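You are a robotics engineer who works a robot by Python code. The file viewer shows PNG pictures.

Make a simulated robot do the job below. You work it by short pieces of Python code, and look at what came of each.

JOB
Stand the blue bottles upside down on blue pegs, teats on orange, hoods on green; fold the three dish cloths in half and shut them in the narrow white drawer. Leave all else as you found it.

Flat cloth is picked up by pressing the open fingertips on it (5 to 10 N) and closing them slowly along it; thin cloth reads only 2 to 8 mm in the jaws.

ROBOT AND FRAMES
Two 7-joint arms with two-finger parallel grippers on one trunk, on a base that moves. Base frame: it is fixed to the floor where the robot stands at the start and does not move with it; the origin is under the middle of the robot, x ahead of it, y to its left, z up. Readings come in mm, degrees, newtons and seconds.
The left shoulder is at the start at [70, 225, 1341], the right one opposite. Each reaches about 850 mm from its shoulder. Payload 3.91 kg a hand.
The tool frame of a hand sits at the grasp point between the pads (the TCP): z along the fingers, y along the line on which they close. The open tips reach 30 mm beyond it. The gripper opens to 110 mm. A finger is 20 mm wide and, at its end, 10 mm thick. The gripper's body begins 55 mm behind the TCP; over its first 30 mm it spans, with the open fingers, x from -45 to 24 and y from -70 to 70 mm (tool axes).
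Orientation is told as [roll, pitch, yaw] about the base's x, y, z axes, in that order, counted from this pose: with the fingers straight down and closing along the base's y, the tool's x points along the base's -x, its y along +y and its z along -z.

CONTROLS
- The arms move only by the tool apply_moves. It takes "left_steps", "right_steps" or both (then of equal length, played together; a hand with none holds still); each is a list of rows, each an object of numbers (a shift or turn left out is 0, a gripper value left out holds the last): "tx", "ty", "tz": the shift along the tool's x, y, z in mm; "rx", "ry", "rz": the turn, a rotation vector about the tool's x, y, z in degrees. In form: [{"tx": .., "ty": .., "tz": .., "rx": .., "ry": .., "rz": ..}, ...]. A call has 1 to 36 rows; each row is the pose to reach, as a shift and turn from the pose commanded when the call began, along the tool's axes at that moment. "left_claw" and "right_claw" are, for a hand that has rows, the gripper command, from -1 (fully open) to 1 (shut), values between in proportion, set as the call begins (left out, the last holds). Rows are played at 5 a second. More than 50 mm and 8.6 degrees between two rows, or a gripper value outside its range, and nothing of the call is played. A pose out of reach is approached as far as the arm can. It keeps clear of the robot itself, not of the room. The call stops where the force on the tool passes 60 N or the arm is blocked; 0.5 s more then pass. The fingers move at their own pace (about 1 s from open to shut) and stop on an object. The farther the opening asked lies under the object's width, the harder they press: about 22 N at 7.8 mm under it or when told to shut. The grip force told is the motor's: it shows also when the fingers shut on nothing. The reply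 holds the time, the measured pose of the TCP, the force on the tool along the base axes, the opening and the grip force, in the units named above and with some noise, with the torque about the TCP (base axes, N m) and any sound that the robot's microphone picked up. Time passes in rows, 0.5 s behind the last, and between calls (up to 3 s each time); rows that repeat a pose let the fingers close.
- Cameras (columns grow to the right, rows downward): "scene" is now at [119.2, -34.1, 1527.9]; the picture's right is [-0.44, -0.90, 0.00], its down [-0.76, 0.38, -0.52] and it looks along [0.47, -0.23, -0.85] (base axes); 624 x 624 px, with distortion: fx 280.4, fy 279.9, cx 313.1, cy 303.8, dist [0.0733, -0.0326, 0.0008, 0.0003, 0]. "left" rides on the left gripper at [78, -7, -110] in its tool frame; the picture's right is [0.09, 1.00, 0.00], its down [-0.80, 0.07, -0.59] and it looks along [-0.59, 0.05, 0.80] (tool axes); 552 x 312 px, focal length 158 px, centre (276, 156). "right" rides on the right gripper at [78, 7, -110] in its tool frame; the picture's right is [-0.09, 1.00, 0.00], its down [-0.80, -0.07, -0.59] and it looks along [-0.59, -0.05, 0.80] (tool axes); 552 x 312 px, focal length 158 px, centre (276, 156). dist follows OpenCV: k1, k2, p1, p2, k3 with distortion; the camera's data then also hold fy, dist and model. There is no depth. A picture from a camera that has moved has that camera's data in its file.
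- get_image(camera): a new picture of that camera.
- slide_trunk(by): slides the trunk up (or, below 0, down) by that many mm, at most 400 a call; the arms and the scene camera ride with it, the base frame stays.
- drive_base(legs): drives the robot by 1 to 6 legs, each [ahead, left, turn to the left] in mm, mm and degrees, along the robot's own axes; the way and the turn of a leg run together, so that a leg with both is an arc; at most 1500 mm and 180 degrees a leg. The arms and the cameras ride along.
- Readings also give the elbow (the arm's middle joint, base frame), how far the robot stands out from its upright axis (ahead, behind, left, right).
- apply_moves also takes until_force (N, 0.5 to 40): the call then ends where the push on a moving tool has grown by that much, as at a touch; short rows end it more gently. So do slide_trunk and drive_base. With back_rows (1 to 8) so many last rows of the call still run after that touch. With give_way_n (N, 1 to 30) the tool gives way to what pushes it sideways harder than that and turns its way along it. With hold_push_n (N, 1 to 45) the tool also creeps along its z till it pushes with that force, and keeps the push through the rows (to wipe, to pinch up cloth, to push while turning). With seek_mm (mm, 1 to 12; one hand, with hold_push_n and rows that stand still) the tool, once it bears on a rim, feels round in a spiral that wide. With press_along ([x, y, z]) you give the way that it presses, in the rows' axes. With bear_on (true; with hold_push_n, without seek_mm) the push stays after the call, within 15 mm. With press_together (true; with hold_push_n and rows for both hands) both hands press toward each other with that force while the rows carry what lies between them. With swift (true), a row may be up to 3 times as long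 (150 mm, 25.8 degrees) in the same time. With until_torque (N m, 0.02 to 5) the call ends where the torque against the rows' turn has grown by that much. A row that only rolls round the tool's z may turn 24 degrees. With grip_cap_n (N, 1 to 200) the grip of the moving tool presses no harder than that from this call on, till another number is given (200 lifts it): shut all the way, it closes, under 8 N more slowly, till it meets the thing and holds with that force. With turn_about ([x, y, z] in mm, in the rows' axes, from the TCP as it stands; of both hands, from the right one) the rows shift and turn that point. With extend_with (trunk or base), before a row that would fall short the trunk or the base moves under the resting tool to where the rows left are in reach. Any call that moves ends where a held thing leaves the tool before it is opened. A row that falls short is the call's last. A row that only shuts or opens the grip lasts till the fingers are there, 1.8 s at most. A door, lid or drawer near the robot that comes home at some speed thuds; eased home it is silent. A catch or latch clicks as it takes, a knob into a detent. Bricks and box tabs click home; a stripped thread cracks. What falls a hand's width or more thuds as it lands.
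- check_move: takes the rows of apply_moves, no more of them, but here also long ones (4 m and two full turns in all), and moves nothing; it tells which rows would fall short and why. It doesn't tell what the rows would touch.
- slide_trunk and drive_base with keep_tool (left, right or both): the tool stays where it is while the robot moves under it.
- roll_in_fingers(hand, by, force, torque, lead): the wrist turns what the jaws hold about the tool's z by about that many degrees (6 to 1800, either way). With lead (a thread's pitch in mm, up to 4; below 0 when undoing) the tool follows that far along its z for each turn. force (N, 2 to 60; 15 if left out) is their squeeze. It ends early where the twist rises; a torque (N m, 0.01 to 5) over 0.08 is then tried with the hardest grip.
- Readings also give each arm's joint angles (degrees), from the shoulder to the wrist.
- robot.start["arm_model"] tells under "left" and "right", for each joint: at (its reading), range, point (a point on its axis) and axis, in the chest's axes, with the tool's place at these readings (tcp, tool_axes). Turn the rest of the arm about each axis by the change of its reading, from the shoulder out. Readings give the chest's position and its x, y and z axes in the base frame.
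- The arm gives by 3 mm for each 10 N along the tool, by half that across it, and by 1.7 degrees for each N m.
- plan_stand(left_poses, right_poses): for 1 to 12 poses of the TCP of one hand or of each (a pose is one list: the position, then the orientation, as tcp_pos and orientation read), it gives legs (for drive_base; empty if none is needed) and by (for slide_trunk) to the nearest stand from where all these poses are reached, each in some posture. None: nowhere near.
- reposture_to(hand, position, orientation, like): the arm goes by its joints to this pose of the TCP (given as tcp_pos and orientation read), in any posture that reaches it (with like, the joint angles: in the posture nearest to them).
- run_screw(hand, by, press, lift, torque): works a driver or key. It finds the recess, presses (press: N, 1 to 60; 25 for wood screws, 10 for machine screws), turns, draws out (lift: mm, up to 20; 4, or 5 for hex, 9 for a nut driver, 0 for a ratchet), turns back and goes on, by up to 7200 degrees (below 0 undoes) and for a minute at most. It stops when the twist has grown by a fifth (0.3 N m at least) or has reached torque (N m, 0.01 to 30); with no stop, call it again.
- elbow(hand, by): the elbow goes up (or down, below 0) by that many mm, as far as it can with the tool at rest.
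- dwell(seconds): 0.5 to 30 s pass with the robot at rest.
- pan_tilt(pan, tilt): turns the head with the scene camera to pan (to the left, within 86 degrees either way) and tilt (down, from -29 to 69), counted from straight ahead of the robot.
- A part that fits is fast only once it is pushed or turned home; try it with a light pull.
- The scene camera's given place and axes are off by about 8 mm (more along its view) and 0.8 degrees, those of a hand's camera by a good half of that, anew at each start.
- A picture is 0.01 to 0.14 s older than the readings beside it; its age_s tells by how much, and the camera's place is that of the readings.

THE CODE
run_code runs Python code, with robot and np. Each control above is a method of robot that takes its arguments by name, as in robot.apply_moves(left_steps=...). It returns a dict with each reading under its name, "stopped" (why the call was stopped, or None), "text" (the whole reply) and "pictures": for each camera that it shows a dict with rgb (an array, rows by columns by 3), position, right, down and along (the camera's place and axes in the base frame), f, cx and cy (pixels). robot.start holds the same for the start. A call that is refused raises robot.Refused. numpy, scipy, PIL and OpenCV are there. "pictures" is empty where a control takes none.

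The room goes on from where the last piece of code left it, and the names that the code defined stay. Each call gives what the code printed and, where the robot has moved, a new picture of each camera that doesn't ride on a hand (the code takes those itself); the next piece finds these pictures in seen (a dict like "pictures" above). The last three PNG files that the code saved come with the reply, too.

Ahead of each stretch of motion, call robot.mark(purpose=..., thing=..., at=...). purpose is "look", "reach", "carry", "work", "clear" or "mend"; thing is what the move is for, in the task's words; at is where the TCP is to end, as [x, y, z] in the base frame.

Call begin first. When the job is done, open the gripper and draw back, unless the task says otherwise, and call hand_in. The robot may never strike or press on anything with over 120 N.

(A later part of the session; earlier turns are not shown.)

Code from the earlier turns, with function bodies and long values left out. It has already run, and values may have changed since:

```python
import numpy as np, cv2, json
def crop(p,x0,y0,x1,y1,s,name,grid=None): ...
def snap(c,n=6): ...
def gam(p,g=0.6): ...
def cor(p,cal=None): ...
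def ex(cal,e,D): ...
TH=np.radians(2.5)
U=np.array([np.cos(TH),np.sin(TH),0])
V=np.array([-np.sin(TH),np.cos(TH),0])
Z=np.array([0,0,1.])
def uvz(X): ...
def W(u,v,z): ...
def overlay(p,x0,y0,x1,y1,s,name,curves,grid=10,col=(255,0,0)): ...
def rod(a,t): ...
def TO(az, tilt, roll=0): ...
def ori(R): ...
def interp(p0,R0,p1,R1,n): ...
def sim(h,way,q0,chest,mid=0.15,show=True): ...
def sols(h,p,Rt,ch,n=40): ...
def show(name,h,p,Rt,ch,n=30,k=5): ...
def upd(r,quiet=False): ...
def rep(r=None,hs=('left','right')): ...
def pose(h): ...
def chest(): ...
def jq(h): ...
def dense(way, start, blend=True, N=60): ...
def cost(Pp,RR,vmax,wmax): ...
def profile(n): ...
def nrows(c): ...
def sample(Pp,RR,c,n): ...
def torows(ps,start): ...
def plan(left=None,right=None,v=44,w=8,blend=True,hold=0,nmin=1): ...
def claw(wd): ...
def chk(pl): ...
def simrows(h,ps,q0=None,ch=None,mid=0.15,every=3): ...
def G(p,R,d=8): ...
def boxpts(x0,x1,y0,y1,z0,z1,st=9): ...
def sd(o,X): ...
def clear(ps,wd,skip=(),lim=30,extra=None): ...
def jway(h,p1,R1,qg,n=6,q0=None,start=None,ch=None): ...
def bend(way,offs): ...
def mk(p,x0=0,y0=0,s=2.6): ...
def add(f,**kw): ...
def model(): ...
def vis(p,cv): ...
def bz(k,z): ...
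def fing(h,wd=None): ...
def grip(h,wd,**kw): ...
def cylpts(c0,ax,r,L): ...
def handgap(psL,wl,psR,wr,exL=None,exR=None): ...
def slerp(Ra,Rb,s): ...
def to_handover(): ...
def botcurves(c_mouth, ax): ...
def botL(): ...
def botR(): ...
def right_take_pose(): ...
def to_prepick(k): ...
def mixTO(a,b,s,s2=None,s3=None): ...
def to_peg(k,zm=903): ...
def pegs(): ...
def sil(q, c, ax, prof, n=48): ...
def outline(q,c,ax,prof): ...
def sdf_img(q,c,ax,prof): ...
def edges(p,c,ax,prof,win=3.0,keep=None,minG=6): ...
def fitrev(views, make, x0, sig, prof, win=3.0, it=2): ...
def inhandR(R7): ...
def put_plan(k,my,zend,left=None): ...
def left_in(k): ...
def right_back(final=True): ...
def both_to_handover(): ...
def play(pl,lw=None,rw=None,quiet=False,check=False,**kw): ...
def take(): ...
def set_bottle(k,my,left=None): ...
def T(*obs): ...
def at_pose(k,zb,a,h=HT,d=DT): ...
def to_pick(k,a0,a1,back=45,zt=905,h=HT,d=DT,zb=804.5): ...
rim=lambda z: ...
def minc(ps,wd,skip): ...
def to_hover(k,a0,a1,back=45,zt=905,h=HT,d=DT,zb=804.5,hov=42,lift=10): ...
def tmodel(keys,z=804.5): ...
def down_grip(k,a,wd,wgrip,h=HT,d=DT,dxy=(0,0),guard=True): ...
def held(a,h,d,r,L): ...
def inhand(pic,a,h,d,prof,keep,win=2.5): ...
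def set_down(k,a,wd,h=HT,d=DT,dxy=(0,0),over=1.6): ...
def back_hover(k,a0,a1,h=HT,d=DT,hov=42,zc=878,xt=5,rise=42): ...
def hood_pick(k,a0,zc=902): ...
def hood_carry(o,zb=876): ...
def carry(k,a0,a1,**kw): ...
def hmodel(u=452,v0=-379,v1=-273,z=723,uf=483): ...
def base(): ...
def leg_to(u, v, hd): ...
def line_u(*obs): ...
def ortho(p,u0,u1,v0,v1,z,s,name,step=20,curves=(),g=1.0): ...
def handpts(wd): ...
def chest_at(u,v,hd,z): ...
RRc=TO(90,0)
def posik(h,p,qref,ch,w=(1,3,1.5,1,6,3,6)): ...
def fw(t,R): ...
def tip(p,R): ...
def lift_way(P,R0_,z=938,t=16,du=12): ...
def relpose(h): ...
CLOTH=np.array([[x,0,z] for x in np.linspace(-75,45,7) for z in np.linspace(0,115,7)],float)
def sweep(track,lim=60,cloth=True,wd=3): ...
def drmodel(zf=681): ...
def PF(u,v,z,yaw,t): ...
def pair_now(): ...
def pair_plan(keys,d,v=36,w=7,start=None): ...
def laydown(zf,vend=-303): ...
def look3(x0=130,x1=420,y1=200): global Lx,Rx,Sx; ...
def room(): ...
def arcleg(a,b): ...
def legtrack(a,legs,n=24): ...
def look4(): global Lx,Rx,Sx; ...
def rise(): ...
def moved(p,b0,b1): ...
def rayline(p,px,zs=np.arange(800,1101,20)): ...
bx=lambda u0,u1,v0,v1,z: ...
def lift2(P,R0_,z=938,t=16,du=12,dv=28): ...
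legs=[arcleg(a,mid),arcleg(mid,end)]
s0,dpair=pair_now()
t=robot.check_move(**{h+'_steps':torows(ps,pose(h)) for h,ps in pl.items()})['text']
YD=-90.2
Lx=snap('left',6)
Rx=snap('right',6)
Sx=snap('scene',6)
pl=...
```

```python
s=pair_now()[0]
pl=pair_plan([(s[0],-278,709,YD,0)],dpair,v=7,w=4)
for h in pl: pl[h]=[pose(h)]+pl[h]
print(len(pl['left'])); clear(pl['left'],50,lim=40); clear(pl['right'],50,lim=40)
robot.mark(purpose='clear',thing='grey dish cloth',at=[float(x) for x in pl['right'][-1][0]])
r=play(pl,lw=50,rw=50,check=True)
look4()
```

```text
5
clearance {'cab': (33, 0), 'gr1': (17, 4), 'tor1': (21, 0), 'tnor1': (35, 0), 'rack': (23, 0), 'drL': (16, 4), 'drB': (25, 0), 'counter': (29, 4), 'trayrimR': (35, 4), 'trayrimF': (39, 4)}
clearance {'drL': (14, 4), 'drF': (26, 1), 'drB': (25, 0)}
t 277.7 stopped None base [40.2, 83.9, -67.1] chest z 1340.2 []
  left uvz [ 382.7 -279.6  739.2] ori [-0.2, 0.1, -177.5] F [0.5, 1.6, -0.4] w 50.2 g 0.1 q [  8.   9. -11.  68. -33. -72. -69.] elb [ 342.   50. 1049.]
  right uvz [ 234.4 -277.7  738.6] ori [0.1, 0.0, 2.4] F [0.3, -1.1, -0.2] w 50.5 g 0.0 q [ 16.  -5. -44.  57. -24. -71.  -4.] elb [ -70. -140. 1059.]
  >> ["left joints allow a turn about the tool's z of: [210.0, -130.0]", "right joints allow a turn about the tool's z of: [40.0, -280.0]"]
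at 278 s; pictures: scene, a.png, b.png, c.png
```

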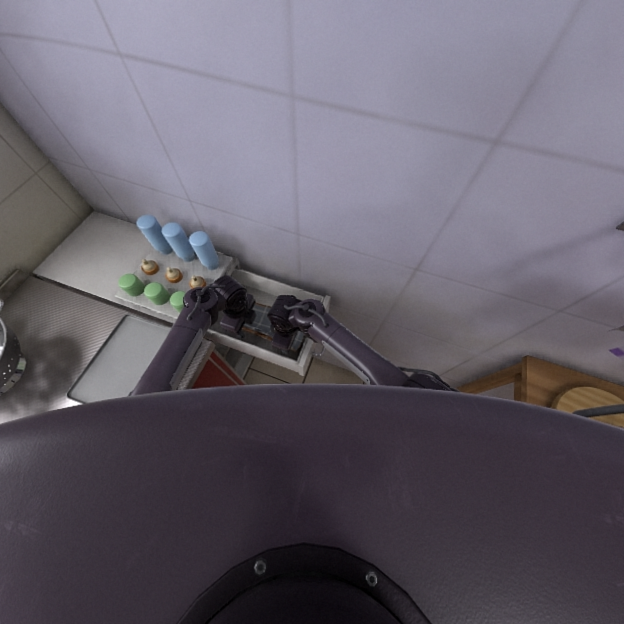

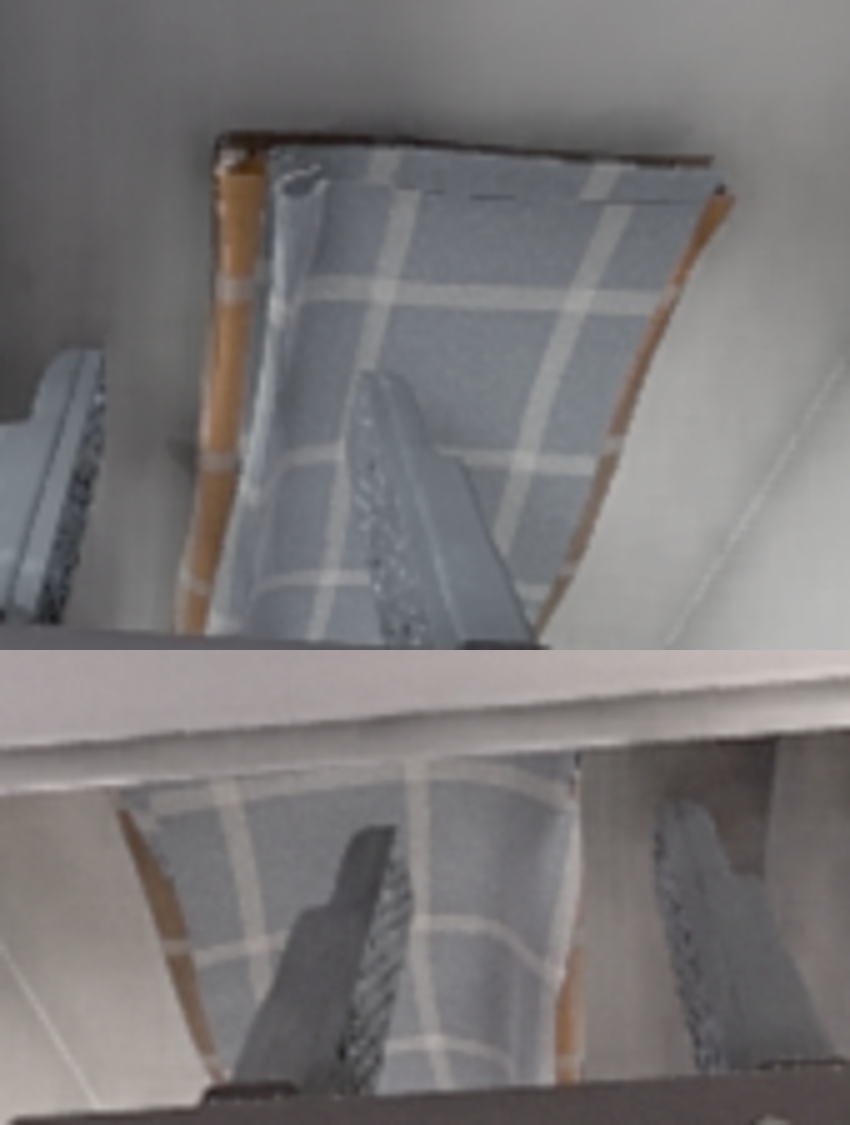

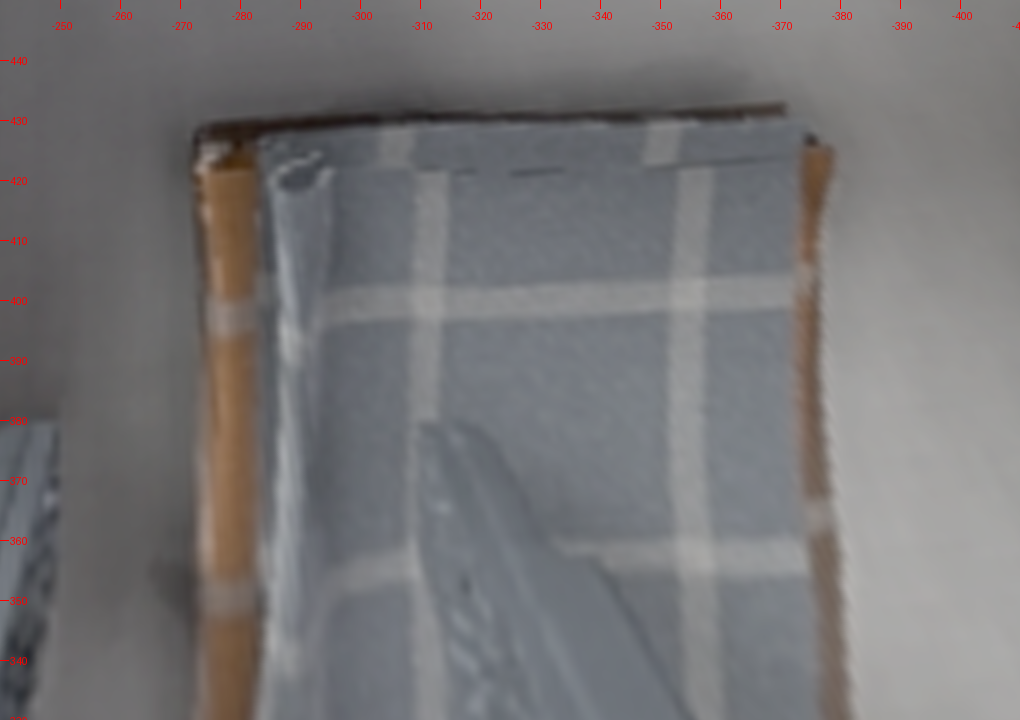

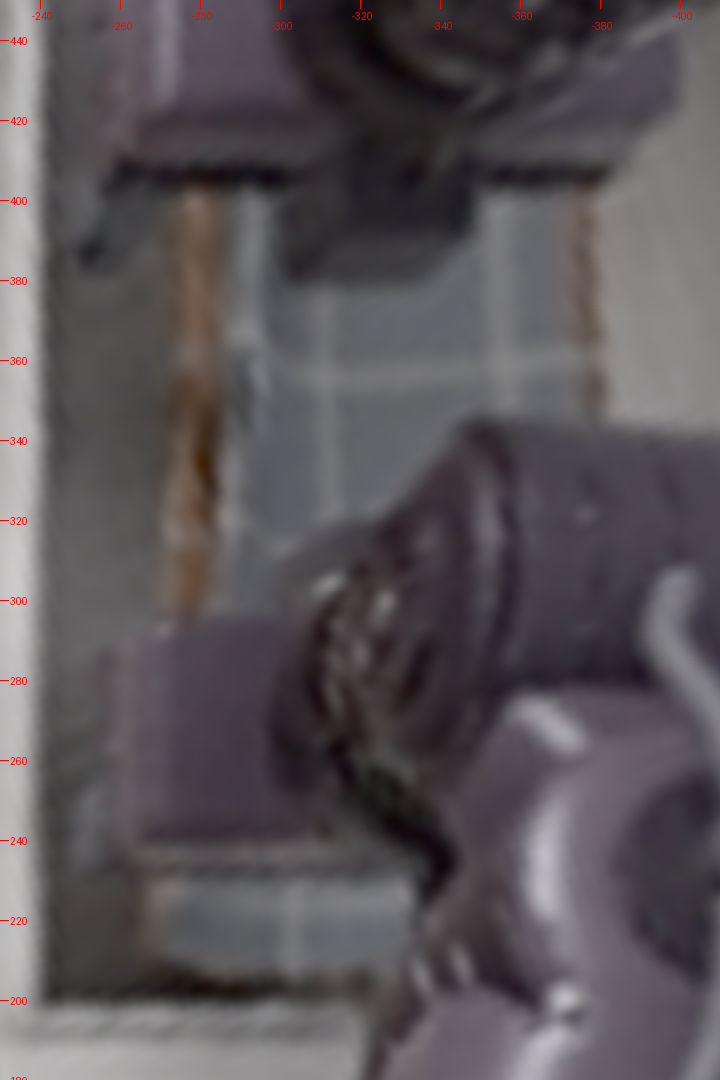

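```python
Lx=snap('left',12);Sx=snap('scene',10)
crop(gam(Lx,.6),255,75,335,195,9,'a.png',) 
overlay(gam(Sx,.6),225,300,315,365,12,'b.png',[],5)
print(uvz(cor(Lx)['position']),uvz(cor(Sx)['position']))
ortho(Lx,330,450,-350,-250,706,8,'c.png',g=.6,step=10)
```

```text
[ 467.  -272.9  852.4] [  82.1  -28.7 1529.7]
at 278 s; pictures: a.png, b.png, c.png
```

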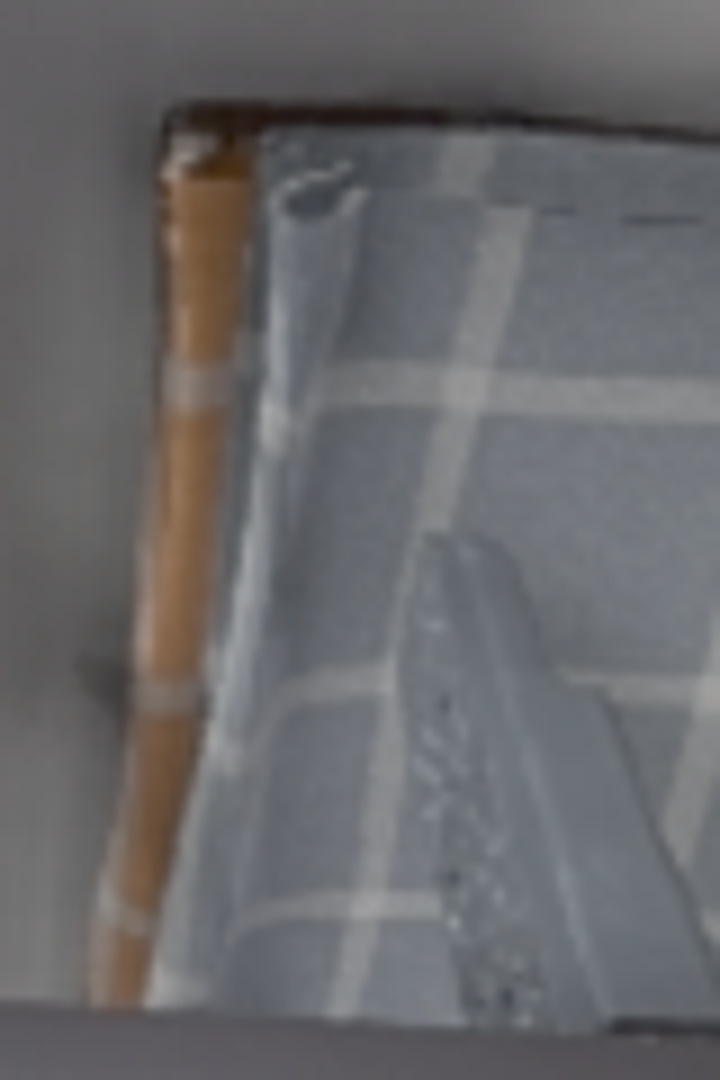

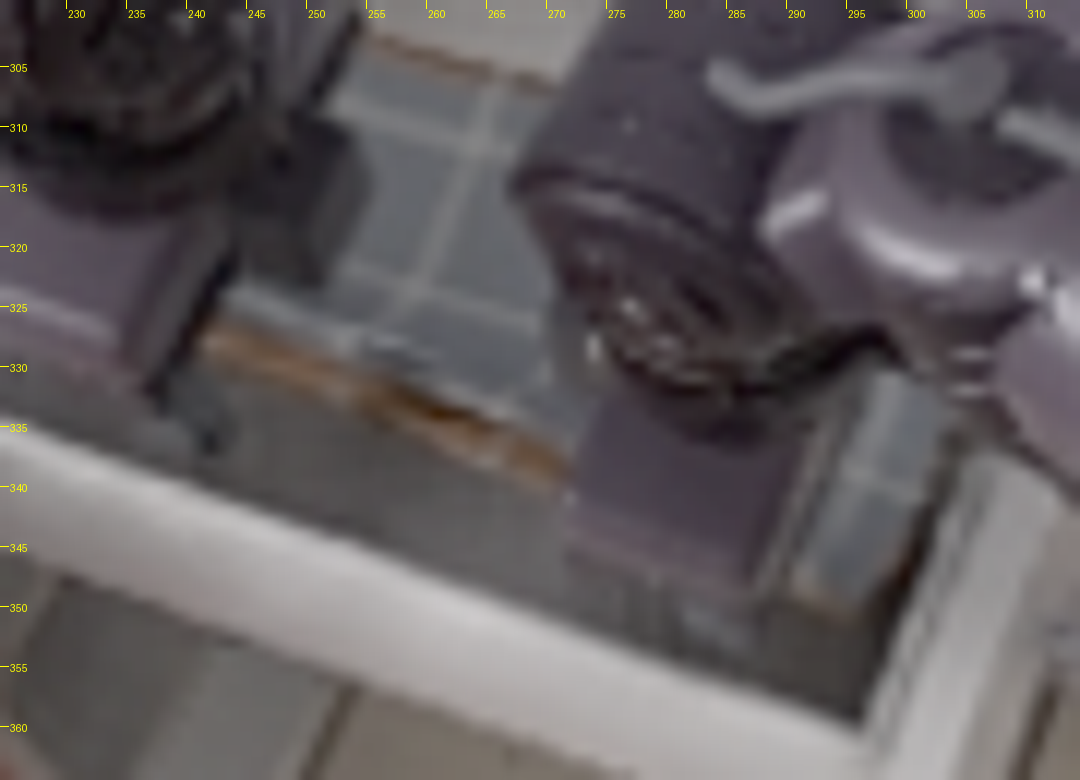

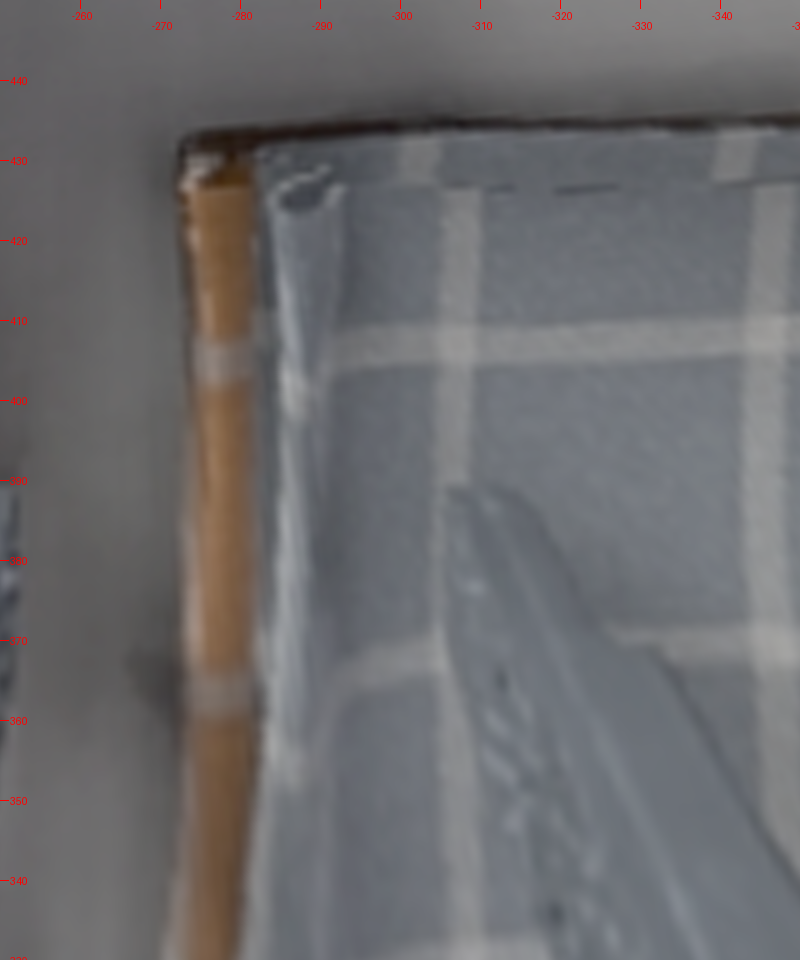

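```python
p,R_=pose('left')
pl={'left':[(p+5*V-6*Z,R_),(p+11*V-5*Z,R_),(p+15*V-2*Z,R_),(p+16*V+1*Z,R_)]}
clear(pl['left'],22,lim=40); clear(pl['left'][:2],50,lim=40)
robot.mark(purpose='work',thing='grey dish cloth',at=[float(x) for x in pl['left'][-1][0]])
r=play(pl,lw=24,check=True)
look4()
```

```text
clearance {'counter': (16, 3), 'tray': (32, 2), 'cab': (31, 0), 'gr1': (17, 0), 'trayrimR': (23, 2), 'trayrimF': (27, 2), 'tor1': (26, 0), 'rack': (22, 0), 'drL': (14, 0), 'drB': (22, 0)}
clearance {'counter': (20, 1), 'tray': (34, 1), 'cab': (31, 0), 'gr1': (17, 0), 'trayrimR': (25, 1), 'trayrimF': (29, 1), 'tor1': (26, 0), 'rack': (22, 0), 'drL': (6, 1), 'drB': (22, 0)}
t 278.8 stopped None base [40.2, 83.9, -67.1] chest z 1340.2 []
  left uvz [ 382.7 -263.5  740.3] ori [0.1, 0.1, -177.9] F [0.7, 1.3, 0.2] w 24.1 g 0.1 q [  5.  10. -10.  72. -34. -72. -68.] elb [ 340.   67. 1047.]
  right uvz [ 233.8 -277.5  738.8] ori [0.1, 0.0, 2.4] F [0.3, -1.2, -0.3] w 50.5 g 0.1 q [ 16.  -5. -44.  57. -24. -71.  -4.] elb [ -70. -140. 1059.]
  >> ["left joints allow a turn about the tool's z of: [210.0, -140.0]"]
at 279 s; pictures: scene, a.png, b.png, c.png
```

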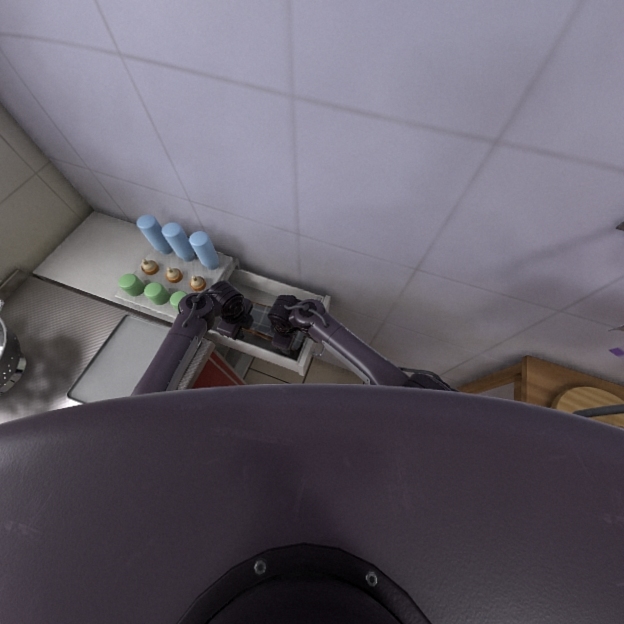

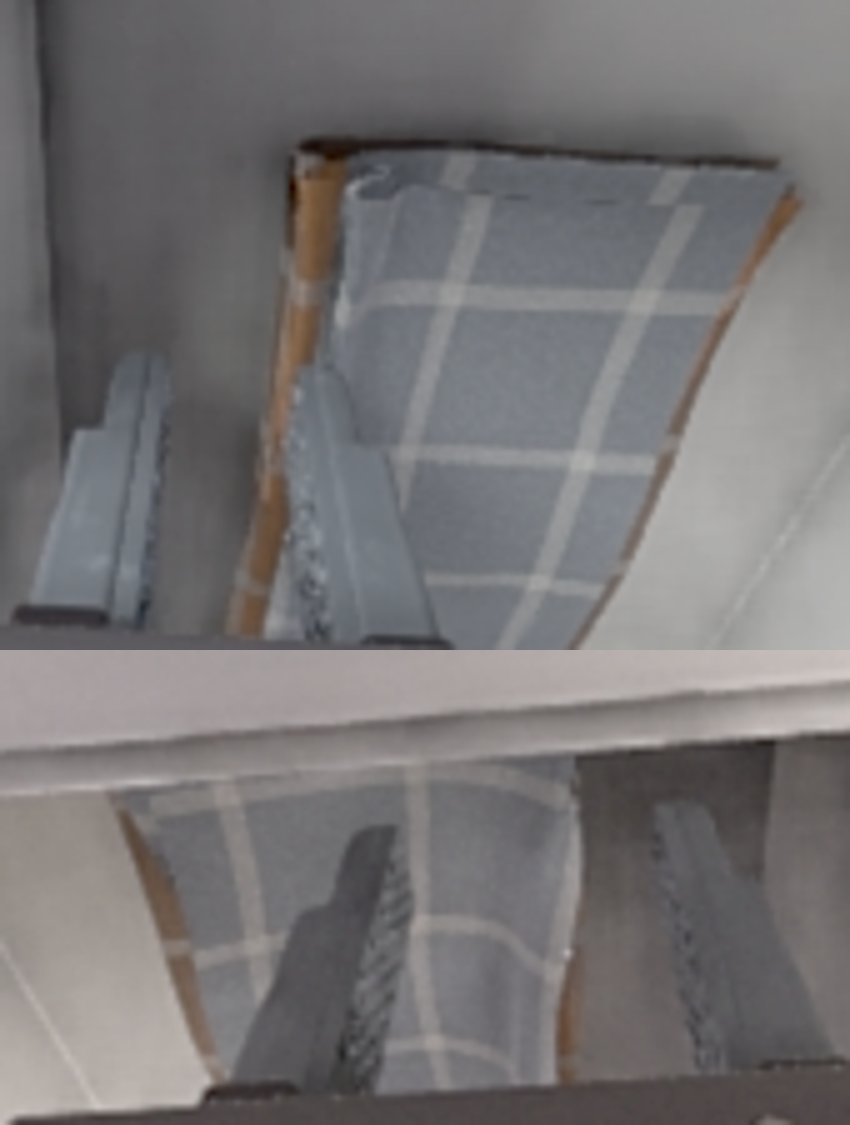

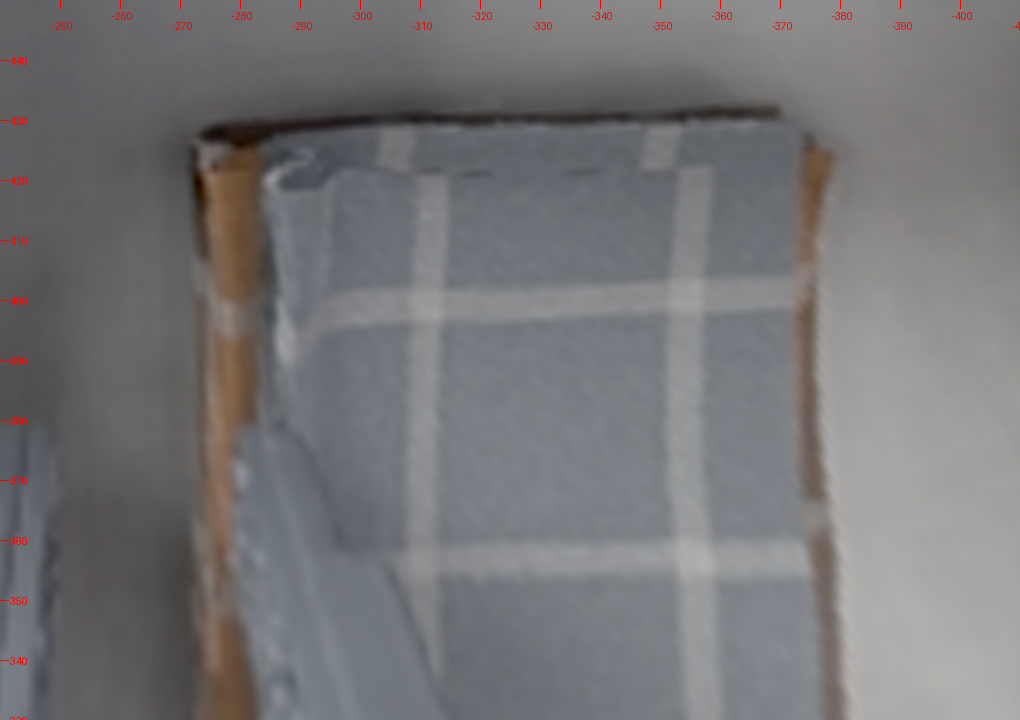

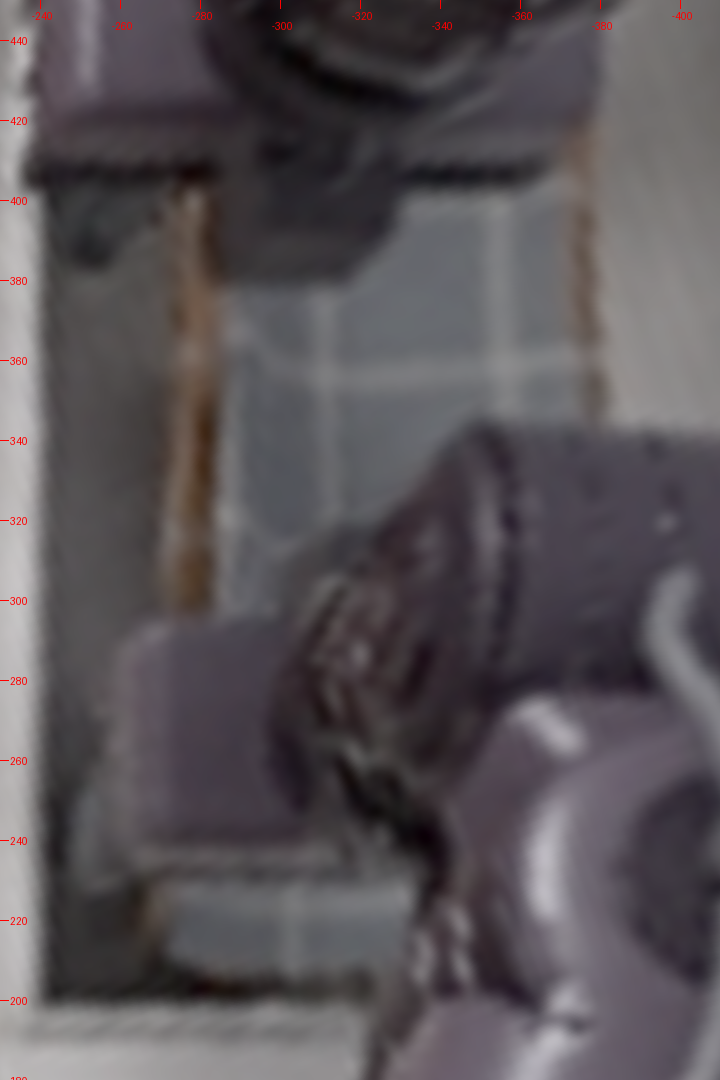

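```python
def RP(t,lean=0):
    t=np.radians(t); R=np.array([U*np.cos(t)+Z*np.sin(t),-V,U*np.sin(t)-Z*np.cos(t)]).T
    return rod(U,-np.radians(lean))@R
Rp=RP(30,10); print(uvz(Rp[:,2]),uvz(Rp[:,0]),uvz(Rp[:,1]))
def PUSH(u,v=-322,z=757): return (W(u,v,z)-30*Rp[:,2]-10*Rp[:,0],Rp)
pL,RL_=pose('left'); pR,RR_=pose('right')
wl=[(pL+30*Z-2*V,RL_),(W(362,-282,845),RP(3,4)),(W(240,-305,868),RP(16,10)),PUSH(138,z=815),PUSH(149)]
def RRh(yaw,t): return PF(0,0,0,yaw,t)[1]@rod(Z,-TH)@RRc
wr=[(pR+30*Z-2*V,RR_),(W(212,-285,848),RRh(-88,4)),(W(60,-305,900),RRh(-80,14)),(W(-140,-300,935),RRh(-75,20))]
pl=plan(wl,wr,v=36,w=7); print(len(pl['left']))
clear(pl['left'],24,lim=50); clear(pl['right'],50,lim=50); handgap(pl['left'],24,pl['right'],50)
print([round(float(np.linalg.norm((a[0]-190*a[1][:,2])-(b[0]-190*b[1][:,2])))) for a,b in zip(pl['left'],pl['right'])])
t=robot.check_move(**{h+'_steps':torows(ps,pose(h)) for h,ps in pl.items()})['text']; print(t)
q=simrows('left',pl['left'],mid=0); simrows('right',pl['right'],mid=0)
q=simrows('left',[PUSH(u) for u in np.arange(161,490,40)],q0=q,mid=0,every=2)
clear([PUSH(u) for u in np.arange(161,482,20)],24,lim=60,skip=('drF','drL','drR','drB'))
```

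```text
[ 0.5 -0.2 -0.9] [0.9 0.1 0.5] [ 0.  -1.   0.2]
16
clearance {'counter': (18, 0), 'tray': (33, 0), 'gr1': (17, 0), 'trayrimR': (29, 0), 'trayrimF': (31, 0), 'tor1': (40, 0), 'tnor1': (47, 0), 'rack': (38, 0), 'drL': (14, 0), 'drB': (41, 0), 'drF': (12, 15)}
clearance {'drL': (15, 0), 'drF': (30, 2), 'drB': (41, 0)}
hand gap 22 at row 8
[149, 149, 147, 147, 142, 136, 132, 129, 127, 128, 133, 141, 158, 207, 244, 261]
left hand would fall short: row 15, 16 (row 15: the arm would meet the robot's body; short by 21.0 mm and 0.0 degrees; no clear posture reaches the last pose from here; it does with the base -100.0 mm ahead and 0.0 to the left and the trunk moved by -150.0; it does with the tool turned by [-26.0, -4.0, -15.0] degrees about the base axes; with extend_with the robot looks for a place from which the rows are in reach)
0 [ 382.7 -264.1  752.5] [  5.   9.  -9.  74. -36. -74. -68.] dq 2 err 0 elb [ 339.   67. 1046.] wr [ 382. -264.  942.]
3 [ 368.9 -278.   834.8] [  2.   4.  -4.  90. -41. -87. -65.] dq 5 err 0 elb [ 309.   73. 1041.] wr [ 361. -268. 1024.]
6 [ 288.4 -298.   864.8] [  6.  12. -30.  96. -30. -89. -49.] dq 9 err 0 elb [ 348.   66. 1047.] wr [ 251. -273. 1049.]
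9 [ 197.9 -310.   865. ] [ 19.   9. -56.  88. -21. -95. -34.] dq 7 err 0 elb [ 348.    5. 1060.] wr [ 133. -279. 1041.]
12 [ 114.5 -318.3  836.9] [ 28.  -7. -73.  65. -15. -97. -24.] dq 10 err 0 elb [ 283.  -59. 1081.] wr [  20. -290.  999.]
15 [ 125.3 -318.4  777.7] [ 29.  -9. -78.  52. -13. -87. -23.] dq 2 err 0 elb [ 270.  -66. 1085.] wr [  30. -290.  940.]
0 [ 233.8 -278.4  752.3] [ 16.  -5. -42.  60. -25. -73.  -3.] dq 3 err 0 elb [ -71. -138. 1058.] wr [ 234. -279.  942.]
3 [ 214.8 -284.4  843.9] [  8.  -2. -36.  84. -33. -89.  -3.] dq 8 err 0 elb [ -97. -111. 1047.] wr [ 214. -272. 1033.]
6 [ 125.7 -299.8  885.3] [ -3.   7. -27. 105. -40. -92.  -9.] dq 6 err 0 elb [-166.  -76. 1042.] wr [ 121. -266. 1072.]
9 [  26.8 -305.   907.6] [-18.  14. -11. 121. -47. -86. -17.] dq 7 err 0 elb [-226.  -20. 1056.] wr [  17. -257. 1091.]
12 [ -72.9 -303.5  926.8] [-31.   3.  15. 131. -59. -77. -33.] dq 10 err 0 elb [-206.   60. 1075.] wr [ -87. -246. 1107.]
15 [-140. -300.  935.] [-21. -21.  46. 132. -82. -75. -50.] dq 9 err 4 elb [ -82.   54. 1069.] wr [-158. -238. 1114.]
0 [ 137.3 -318.4  777.7] [ 29.  -7. -77.  54. -14. -87. -23.] dq 2 err 0 elb [ 281.  -63. 1083.] wr [  42. -290.  940.]
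2 [ 217.3 -318.4  777.7] [ 28.   5. -73.  65. -17. -86. -25.] dq 6 err 0 elb [ 341.  -42. 1078.] wr [ 122. -290.  940.]
4 [ 297.3 -318.4  777.7] [ 28.  15. -68.  71. -20. -82. -27.] dq 5 err 0 elb [ 389.  -21. 1083.] wr [ 202. -290.  940.]
6 [ 377.3 -318.4  777.7] [ 28.  23. -64.  72. -22. -76. -30.] dq 4 err 0 elb [ 427.   -3. 1094.] wr [ 282. -290.  940.]
8 [ 457.3 -318.4  777.7] [ 29.  29. -60.  70. -25. -68. -33.] dq 4 err 0 elb [ 455.    9. 1108.] wr [ 362. -290.  940.]
clearance {'cab': (0, 16), 'gr1': (45, 16), 'rack': (26, 16), 'blue1': (57, 16), 'tor1': (52, 16), 'tnor1': (59, 16)}
at 279 s; pictures: scene
```

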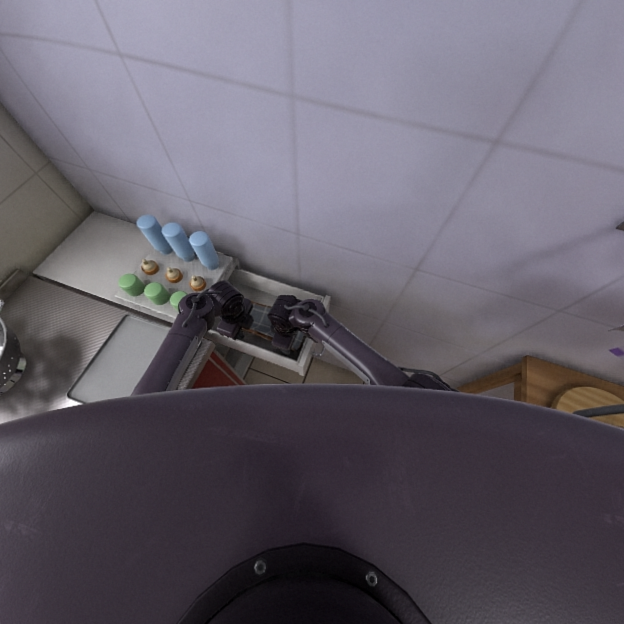

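```python
def PUSH(u,v=-322,z=755,t=None):
    t=np.interp(u,[161,420],[10,30]) if t is None else t
    Rp=RP(t,8); return (W(u,v,z)-30*Rp[:,2]-10*Rp[:,0],Rp)
wl=[(pL+30*Z-2*V,RL_),(W(362,-284,842),RP(2,3)),(W(250,-308,858),RP(7,8)),PUSH(143,z=812),PUSH(149)]
wr=[(pR+30*Z-2*V,RR_),(W(210,-287,848),RRh(-88,4)),(W(80,-315,885),RRh(-82,10)),(W(-65,-335,905),RRh(-76,14))]
pl=plan(wl,wr,v=32,w=7); print(len(pl['left']))
clear(pl['left'],24,lim=50); clear(pl['right'],50,lim=60); handgap(pl['left'],24,pl['right'],50)
print([round(float(np.linalg.norm((a[0]-190*a[1][:,2])-(b[0]-190*b[1][:,2])))) for a,b in zip(pl['left'],pl['right'])])
push=[PUSH(u) for u in np.arange(161,490,20)]
full={'left':pl['left']+push,'right':pl['right']+[pl['right'][-1]]*len(push)}
t=robot.check_move(**{h+'_steps':torows(ps,pose(h)) for h,ps in full.items()})['text']; print(t)
q=simrows('left',pl['left'],mid=0); simrows('right',pl['right'],mid=0)
q=simrows('left',push,q0=q,mid=0,every=4)
clear(push,24,lim=60,skip=('drF','drL','drR','drB'))
print([tuple(np.round(uvz(p+30*R[:,2]))) for p,R in pl['left']])
```

```text
15
clearance {'counter': (18, 0), 'tray': (33, 0), 'gr1': (17, 0), 'trayrimR': (29, 0), 'trayrimF': (31, 0), 'tor1': (40, 0), 'tnor1': (47, 0), 'rack': (38, 0), 'drL': (14, 0), 'drB': (42, 0), 'drF': (12, 14)}
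clearance {'drL': (15, 0), 'drF': (30, 3), 'drB': (40, 0)}
hand gap 7 at row 11
[149, 149, 146, 144, 134, 129, 125, 121, 120, 120, 121, 125, 166, 200, 215]
every row is in reach
0 [ 382.7 -264.1  752.7] [  5.   9.  -9.  74. -36. -74. -68.] dq 2 err 0 elb [ 339.   67. 1046.] wr [ 382. -264.  943.]
3 [ 367.6 -280.5  835.3] [  2.   2.  -3.  89. -42. -88. -66.] dq 5 err 0 elb [ 305.   68. 1041.] wr [ 362. -272. 1025.]
6 [ 282.9 -303.3  856.8] [  4.   6. -23.  93. -34. -88. -53.] dq 7 err 0 elb [ 320.   65. 1043.] wr [ 264. -281. 1045.]
9 [ 190.7 -313.6  855. ] [ 11.   5. -42.  88. -26. -89. -42.] dq 6 err 0 elb [ 321.   30. 1048.] wr [ 164. -287. 1041.]
12 [ 129.1 -318.1  813.1] [ 18.   0. -56.  74. -19. -83. -35.] dq 6 err 0 elb [ 305.   -8. 1058.] wr [  96. -292.  998.]
14 [ 133.9 -318.1  782.5] [ 19.   0. -59.  69. -18. -78. -35.] dq 2 err 0 elb [ 306.  -14. 1060.] wr [ 101. -292.  968.]
0 [ 233.8 -278.2  750.9] [ 16.  -5. -42.  60. -25. -73.  -3.] dq 3 err 0 elb [ -70. -138. 1058.] wr [ 234. -279.  941.]
3 [ 218.9 -284.6  833.8] [  9.  -2. -36.  81. -32. -88.  -3.] dq 7 err 0 elb [ -93. -115. 1048.] wr [ 219. -275. 1024.]
6 [ 142.9 -302.7  873.5] [ -0.   4. -27. 100. -39. -92.  -9.] dq 5 err 0 elb [-145.  -82. 1041.] wr [ 140. -278. 1062.]
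9 [  54.6 -319.2  889.6] [-11.   7. -12. 112. -46. -90. -19.] dq 6 err 0 elb [-185.  -37. 1045.] wr [  49. -284. 1076.]
12 [ -34.9 -331.7  902.4] [-20.   1.   9. 120. -55. -85. -34.] dq 8 err 0 elb [-177.   15. 1053.] wr [ -45. -289. 1087.]
14 [ -65. -335.  905.] [-21.  -3.  17. 122. -59. -83. -41.] dq 3 err 0 elb [-159.   27. 1055.] wr [ -76. -290. 1089.]
0 [ 145.9 -318.1  782.5] [ 19.   2. -58.  70. -19. -78. -35.] dq 1 err 0 elb [ 313.  -10. 1059.] wr [ 113. -292.  968.]
4 [ 223.  -318.4  780.8] [ 20.   9. -57.  73. -20. -79. -36.] dq 2 err 0 elb [ 351.   -2. 1063.] wr [ 170. -293.  961.]
8 [ 300.3 -318.7  778.7] [ 22.  16. -57.  74. -20. -79. -37.] dq 2 err 0 elb [ 386.    3. 1072.] wr [ 228. -294.  953.]
12 [ 377.9 -319.   776.4] [ 25.  22. -59.  72. -19. -76. -38.] dq 1 err 0 elb [ 418.    4. 1086.] wr [ 287. -296.  942.]
16 [ 457.3 -319.1  775.8] [ 27.  27. -56.  69. -21. -70. -41.] dq 2 err 0 elb [ 444.   11. 1099.] wr [ 362. -296.  939.]
clearance {'cab': (0, 16), 'gr1': (46, 16), 'rack': (28, 16), 'blue1': (56, 16), 'tor1': (54, 16), 'tnor1': (57, 16)}
[(np.float64(383.0), np.float64(-264.0), np.float64(723.0)), (np.float64(383.0), np.float64(-267.0), np.float64(747.0)), (np.float64(378.0), np.float64(-273.0), np.float64(777.0)), (np.float64(369.0), np.float64(-282.0), np.float64(805.0)), (np.float64(345.0), np.float64(-293.0), np.float64(819.0)), (np.float64(316.0), np.float64(-301.0), np.float64(824.0)), (np.float64(286.0), np.float64(-307.0), np.float64(827.0)), (np.float64(256.0), np.float64(-312.0), np.float64(828.0)), (np.float64(225.0), np.float64(-315.0), np.float64(828.0)), (np.float64(195.0), np.float64(-318.0), np.float64(826.0)), (np.float64(165.0), np.float64(-320.0), np.float64(822.0)), (np.float64(136.0), np.float64(-322.0), np.float64(814.0)), (np.float64(134.0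), np.float64(-322.0), np.float64(784.0)), (np.float64(137.0), np.float64(-322.0), np.float64(762.0)), (np.float64(139.0), np.float64(-322.0), np.float64(753.0))]
at 279 s; pictures: scene
```

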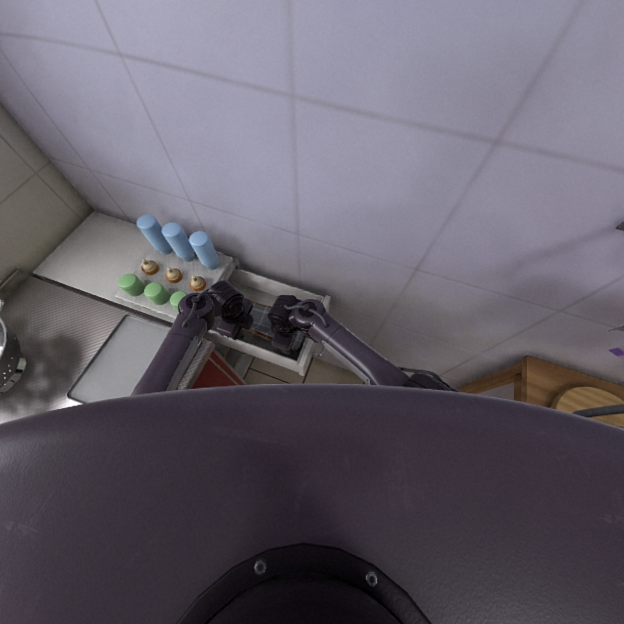

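```python
a_=plan(wl,None,v=32,w=7)['left']; b_=plan(None,wr,v=41,w=7)['right']; print(len(a_),len(b_))
pl={'left':a_,'right':b_+[b_[-1]]*(len(a_)-len(b_))}
handgap(pl['left'],24,pl['right'],50); clear(pl['right'],50,lim=60)
g=[round(float(np.linalg.norm((a[0]-190*a[1][:,2])-(b[0]-190*b[1][:,2])))) for a,b in zip(pl['left'],pl['right'])]; print(g)
assert min(g)>135
robot.mark(purpose='reach',thing='narrow white drawer',at=[float(x) for x in pl['left'][-1][0]])
r=play(pl,check=True)
Lx=snap('left',6);Rx=snap('right',4);Sx=snap('scene',8)
ortho(gam(Lx,.7),150,480,-440,-210,692,3,'a.png')
ortho(gam(Sx,.7),150,480,-440,-210,692,3,'b.png')
crop(gam(Lx,.7),130,0,430,200,4,'c.png')
```

```text
15 12
hand gap 44 at row 0
clearance {'drL': (15, 0), 'drF': (28, 2), 'drB': (43, 0)}
[149, 150, 153, 163, 170, 175, 181, 187, 195, 204, 202, 185, 195, 208, 215]
t 282.8 stopped None base [40.2, 83.9, -67.1] chest z 1340.2 []
  left uvz [ 132.5 -318.4  781.9] ori [7.9, 10.1, -176.2] F [2.7, 1.7, 1.2] w 24.1 g 0.1 q [ 19.   0. -59.  69. -19. -78. -34.] elb [ 305.  -13. 1061.]
  right uvz [ -65.5 -333.7  905.6] ori [-14.3, 0.1, 16.3] F [1.4, -1.0, 0.1] w 50.5 g 0.1 q [-23.  -2.  16. 123. -57. -83. -41.] elb [-171.   31. 1056.]
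  >> ["left joints allow a turn about the tool's z of: [240.0, -100.0]", "right joints allow a turn about the tool's z of: [330.0, -150.0]"]
at 283 s; pictures: scene, a.png, b.png, c.png
```

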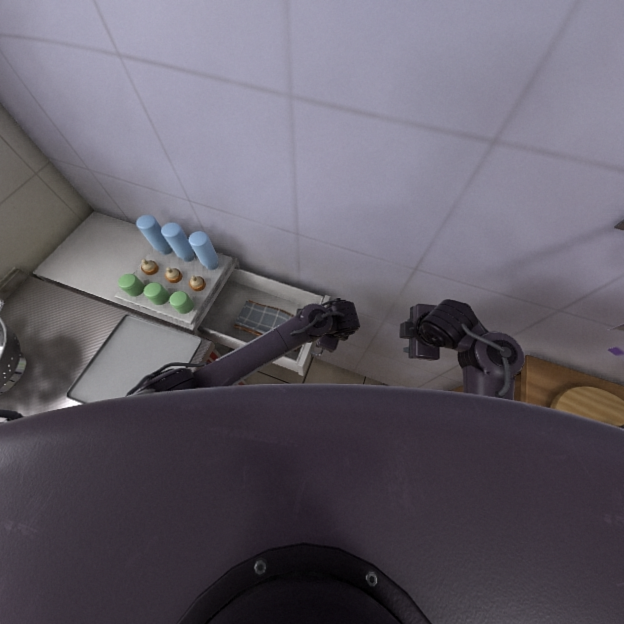

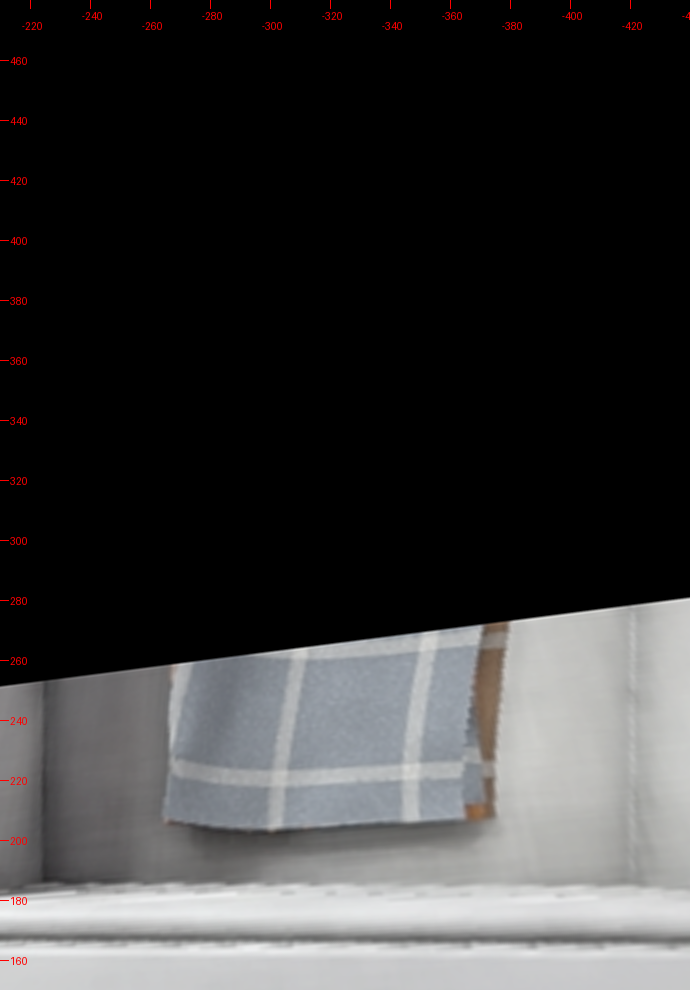

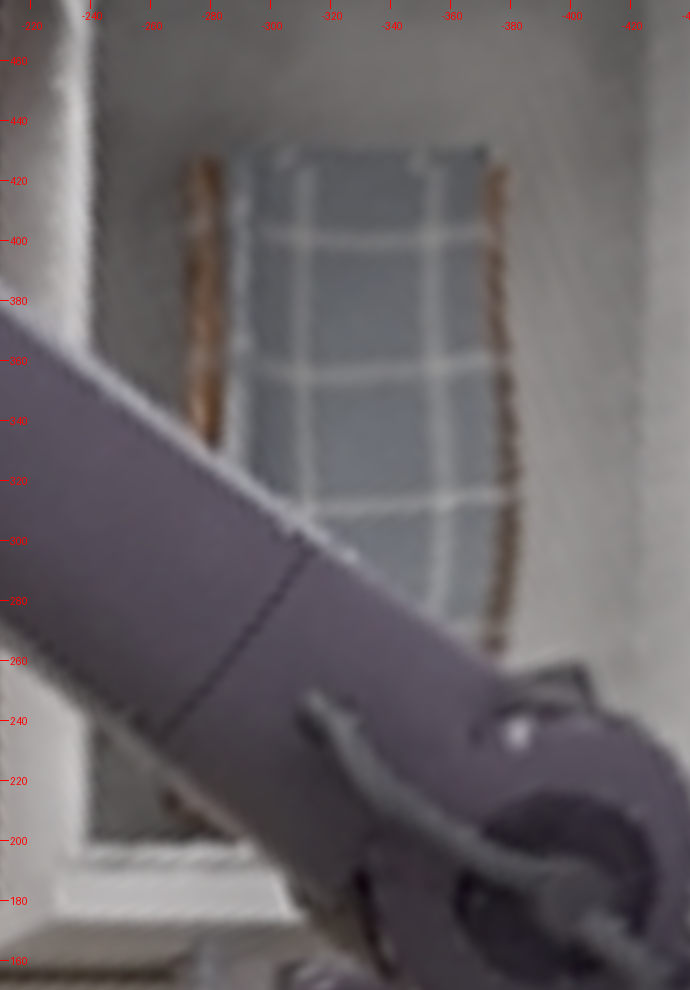

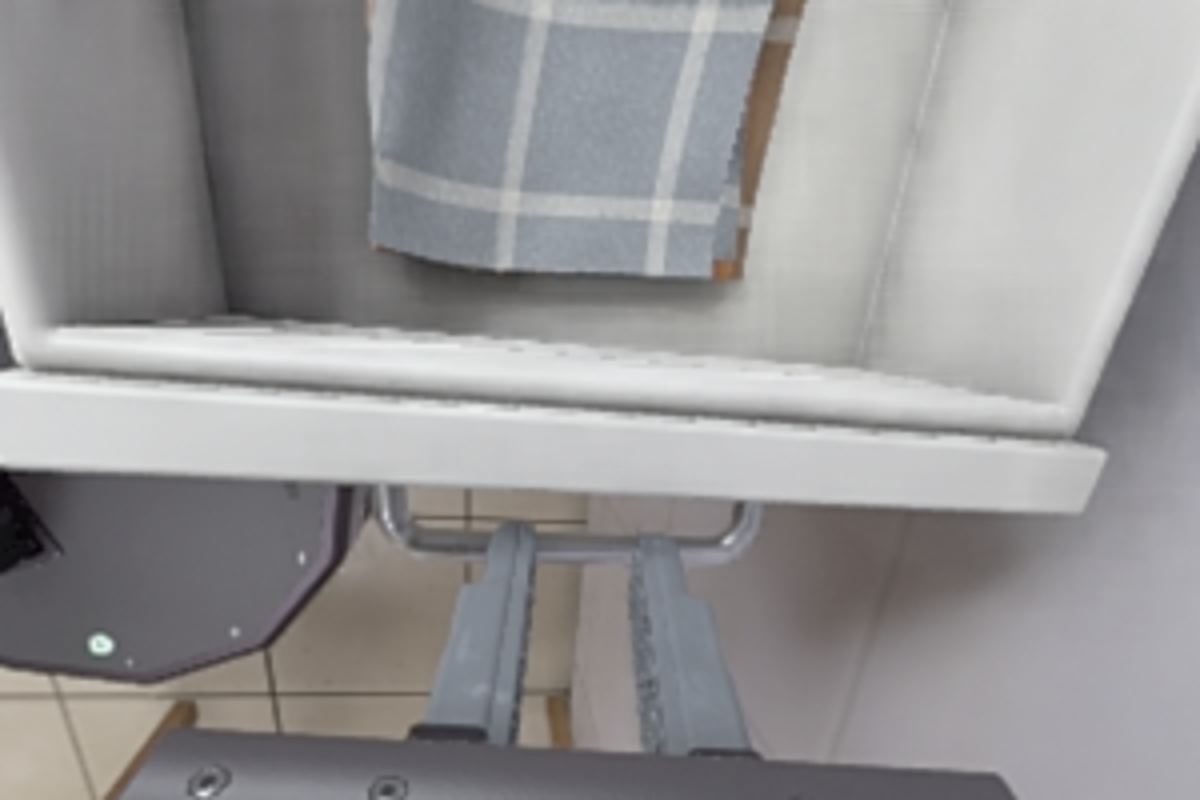

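```python
us=[155,162,172,187,208,235,265,295,325,355,383,407,427,443,455,463,468]
pl={'left':[PUSH(u) for u in us]}
robot.mark(purpose='work',thing='narrow white drawer',at=[float(x) for x in PUSH(481)[0]])
r=play(pl,check=True)
if r['stopped'] is None and abs(np.array(r['left_ft_force'])@U)<10:
    r=play({'left':[PUSH(u) for u in (472,475,478,481,484,487,490)]},until_force=9)
    print(r['text'])
p,R_=pose('left'); print(uvz(p+30*R_[:,2]+10*R_[:,0]))
Lx=snap('left',6);Sx=snap('scene',6)
crop(gam(Lx,.7),130,0,430,200,4,'a.png'); crop(gam(Sx,.7),100,200,300,390,6,'b.png')
```

```text
t 286.7 stopped None base [40.2, 83.9, -67.1] chest z 1340.2 []
  left uvz [ 445.9 -318.1  775.4] ori [9.4, 29.4, -173.0] F [-1.3, 0.9, -1.7] w 24.1 g 0.0 q [ 26.  27. -56.  70. -20. -71. -41.] elb [ 440.   15. 1098.]
  right uvz [ -64.7 -333.1  905.8] ori [-14.3, 0.2, 16.3] F [1.5, -0.7, -0.1] w 50.5 g 0.1 q [-23.  -2.  16. 123. -57. -83. -41.] elb [-171.   32. 1056.]
  >> ["left joints allow a turn about the tool's z of: [220.0, -210.0]"]
t 288.8 stopped stopped in row 7 (left hand): the force on the tool changed by as much as was asked; the commanded pose now lies on the row's line, as far along as the tool got base [40.3, 83.8, -67.1] chest z 1340.2 [('heard', 'thud')]
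  left uvz [ 457.8 -319.1  775.5] ori [9.1, 29.7, -172.9] F [-3.5, 1.1, 0.2] w 24.1 g 0.0 q [ 26.  28. -55.  69. -21. -70. -41.] elb [ 442.   14. 1100.]
  right uvz [ -64.9 -333.3  905.7] ori [-14.3, 0.1, 16.3] F [1.4, -0.9, -0.4] w 50.5 g 0.1 q [-23.  -2.  16. 123. -57. -83. -41.] elb [-171.   31. 1056.]
  >> ["left joints allow a turn about the tool's z of: [220.0, -220.0]", 'heard: thud', "stopped in row 7 (left hand): the force on the tool changed by as much as was asked; the commanded pose now lies on the row's line, as far along as the tool got"]
clock: 288.8
left_tcp_pos: [471.3, -298.8, 775.5]
left_orientation: [9.1, 29.7, -172.9]
left_ft_force: [-3.5, 1.1, 0.2]
left_moment: [-0.15, 0.03, -0.15]
left_width: 24.1
left_grip_force: 0.0
left_joint angles: [26.2, 27.5, -55.1, 69.0, -20.6, -70.3, -41.2]
left_elbow: [441.0, 33.0, 1100.0]
right_tcp_pos: [-50.3, -335.8, 905.7]
right_orientation: [-14.3, 0.1, 16.3]
right_ft_force: [1.4, -0.9, -0.4]
right_moment: [0.2, 0.28, -0.01]
right_width: 50.5
right_grip_force: 0.1
right_joint angles: [-22.8, -1.9, 15.6, 122.9, -57.0, -82.7, -40.6]
right_elbow: [-172.0, 24.0, 1056.0]
left joints allow a turn about the tool's z of: [220.0, -220.0]
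trunk travel left (down, up): [-835.0, 105.0]
robot x, y, heading: [40.3, 83.8, -67.1]
stands out: [560.0, 260.0, 430.0, 350.0]
chest position: [42.7, 80.6, 1340.2]
chest axes: [[0.3874, -0.9219, -0.0023], [0.9219, 0.3874, 0.0003], [0.0006, -0.0022, 1.0]]
head pan, tilt: [0.0, 62.0]
heard: thud
stopped in row 7 (left hand): the force on the tool changed by as much as was asked; the commanded pose now lies on the row's line, as far along as the tool got
[ 481.5 -321.9  754.7]
at 289 s; pictures: scene, a.png, b.png
```

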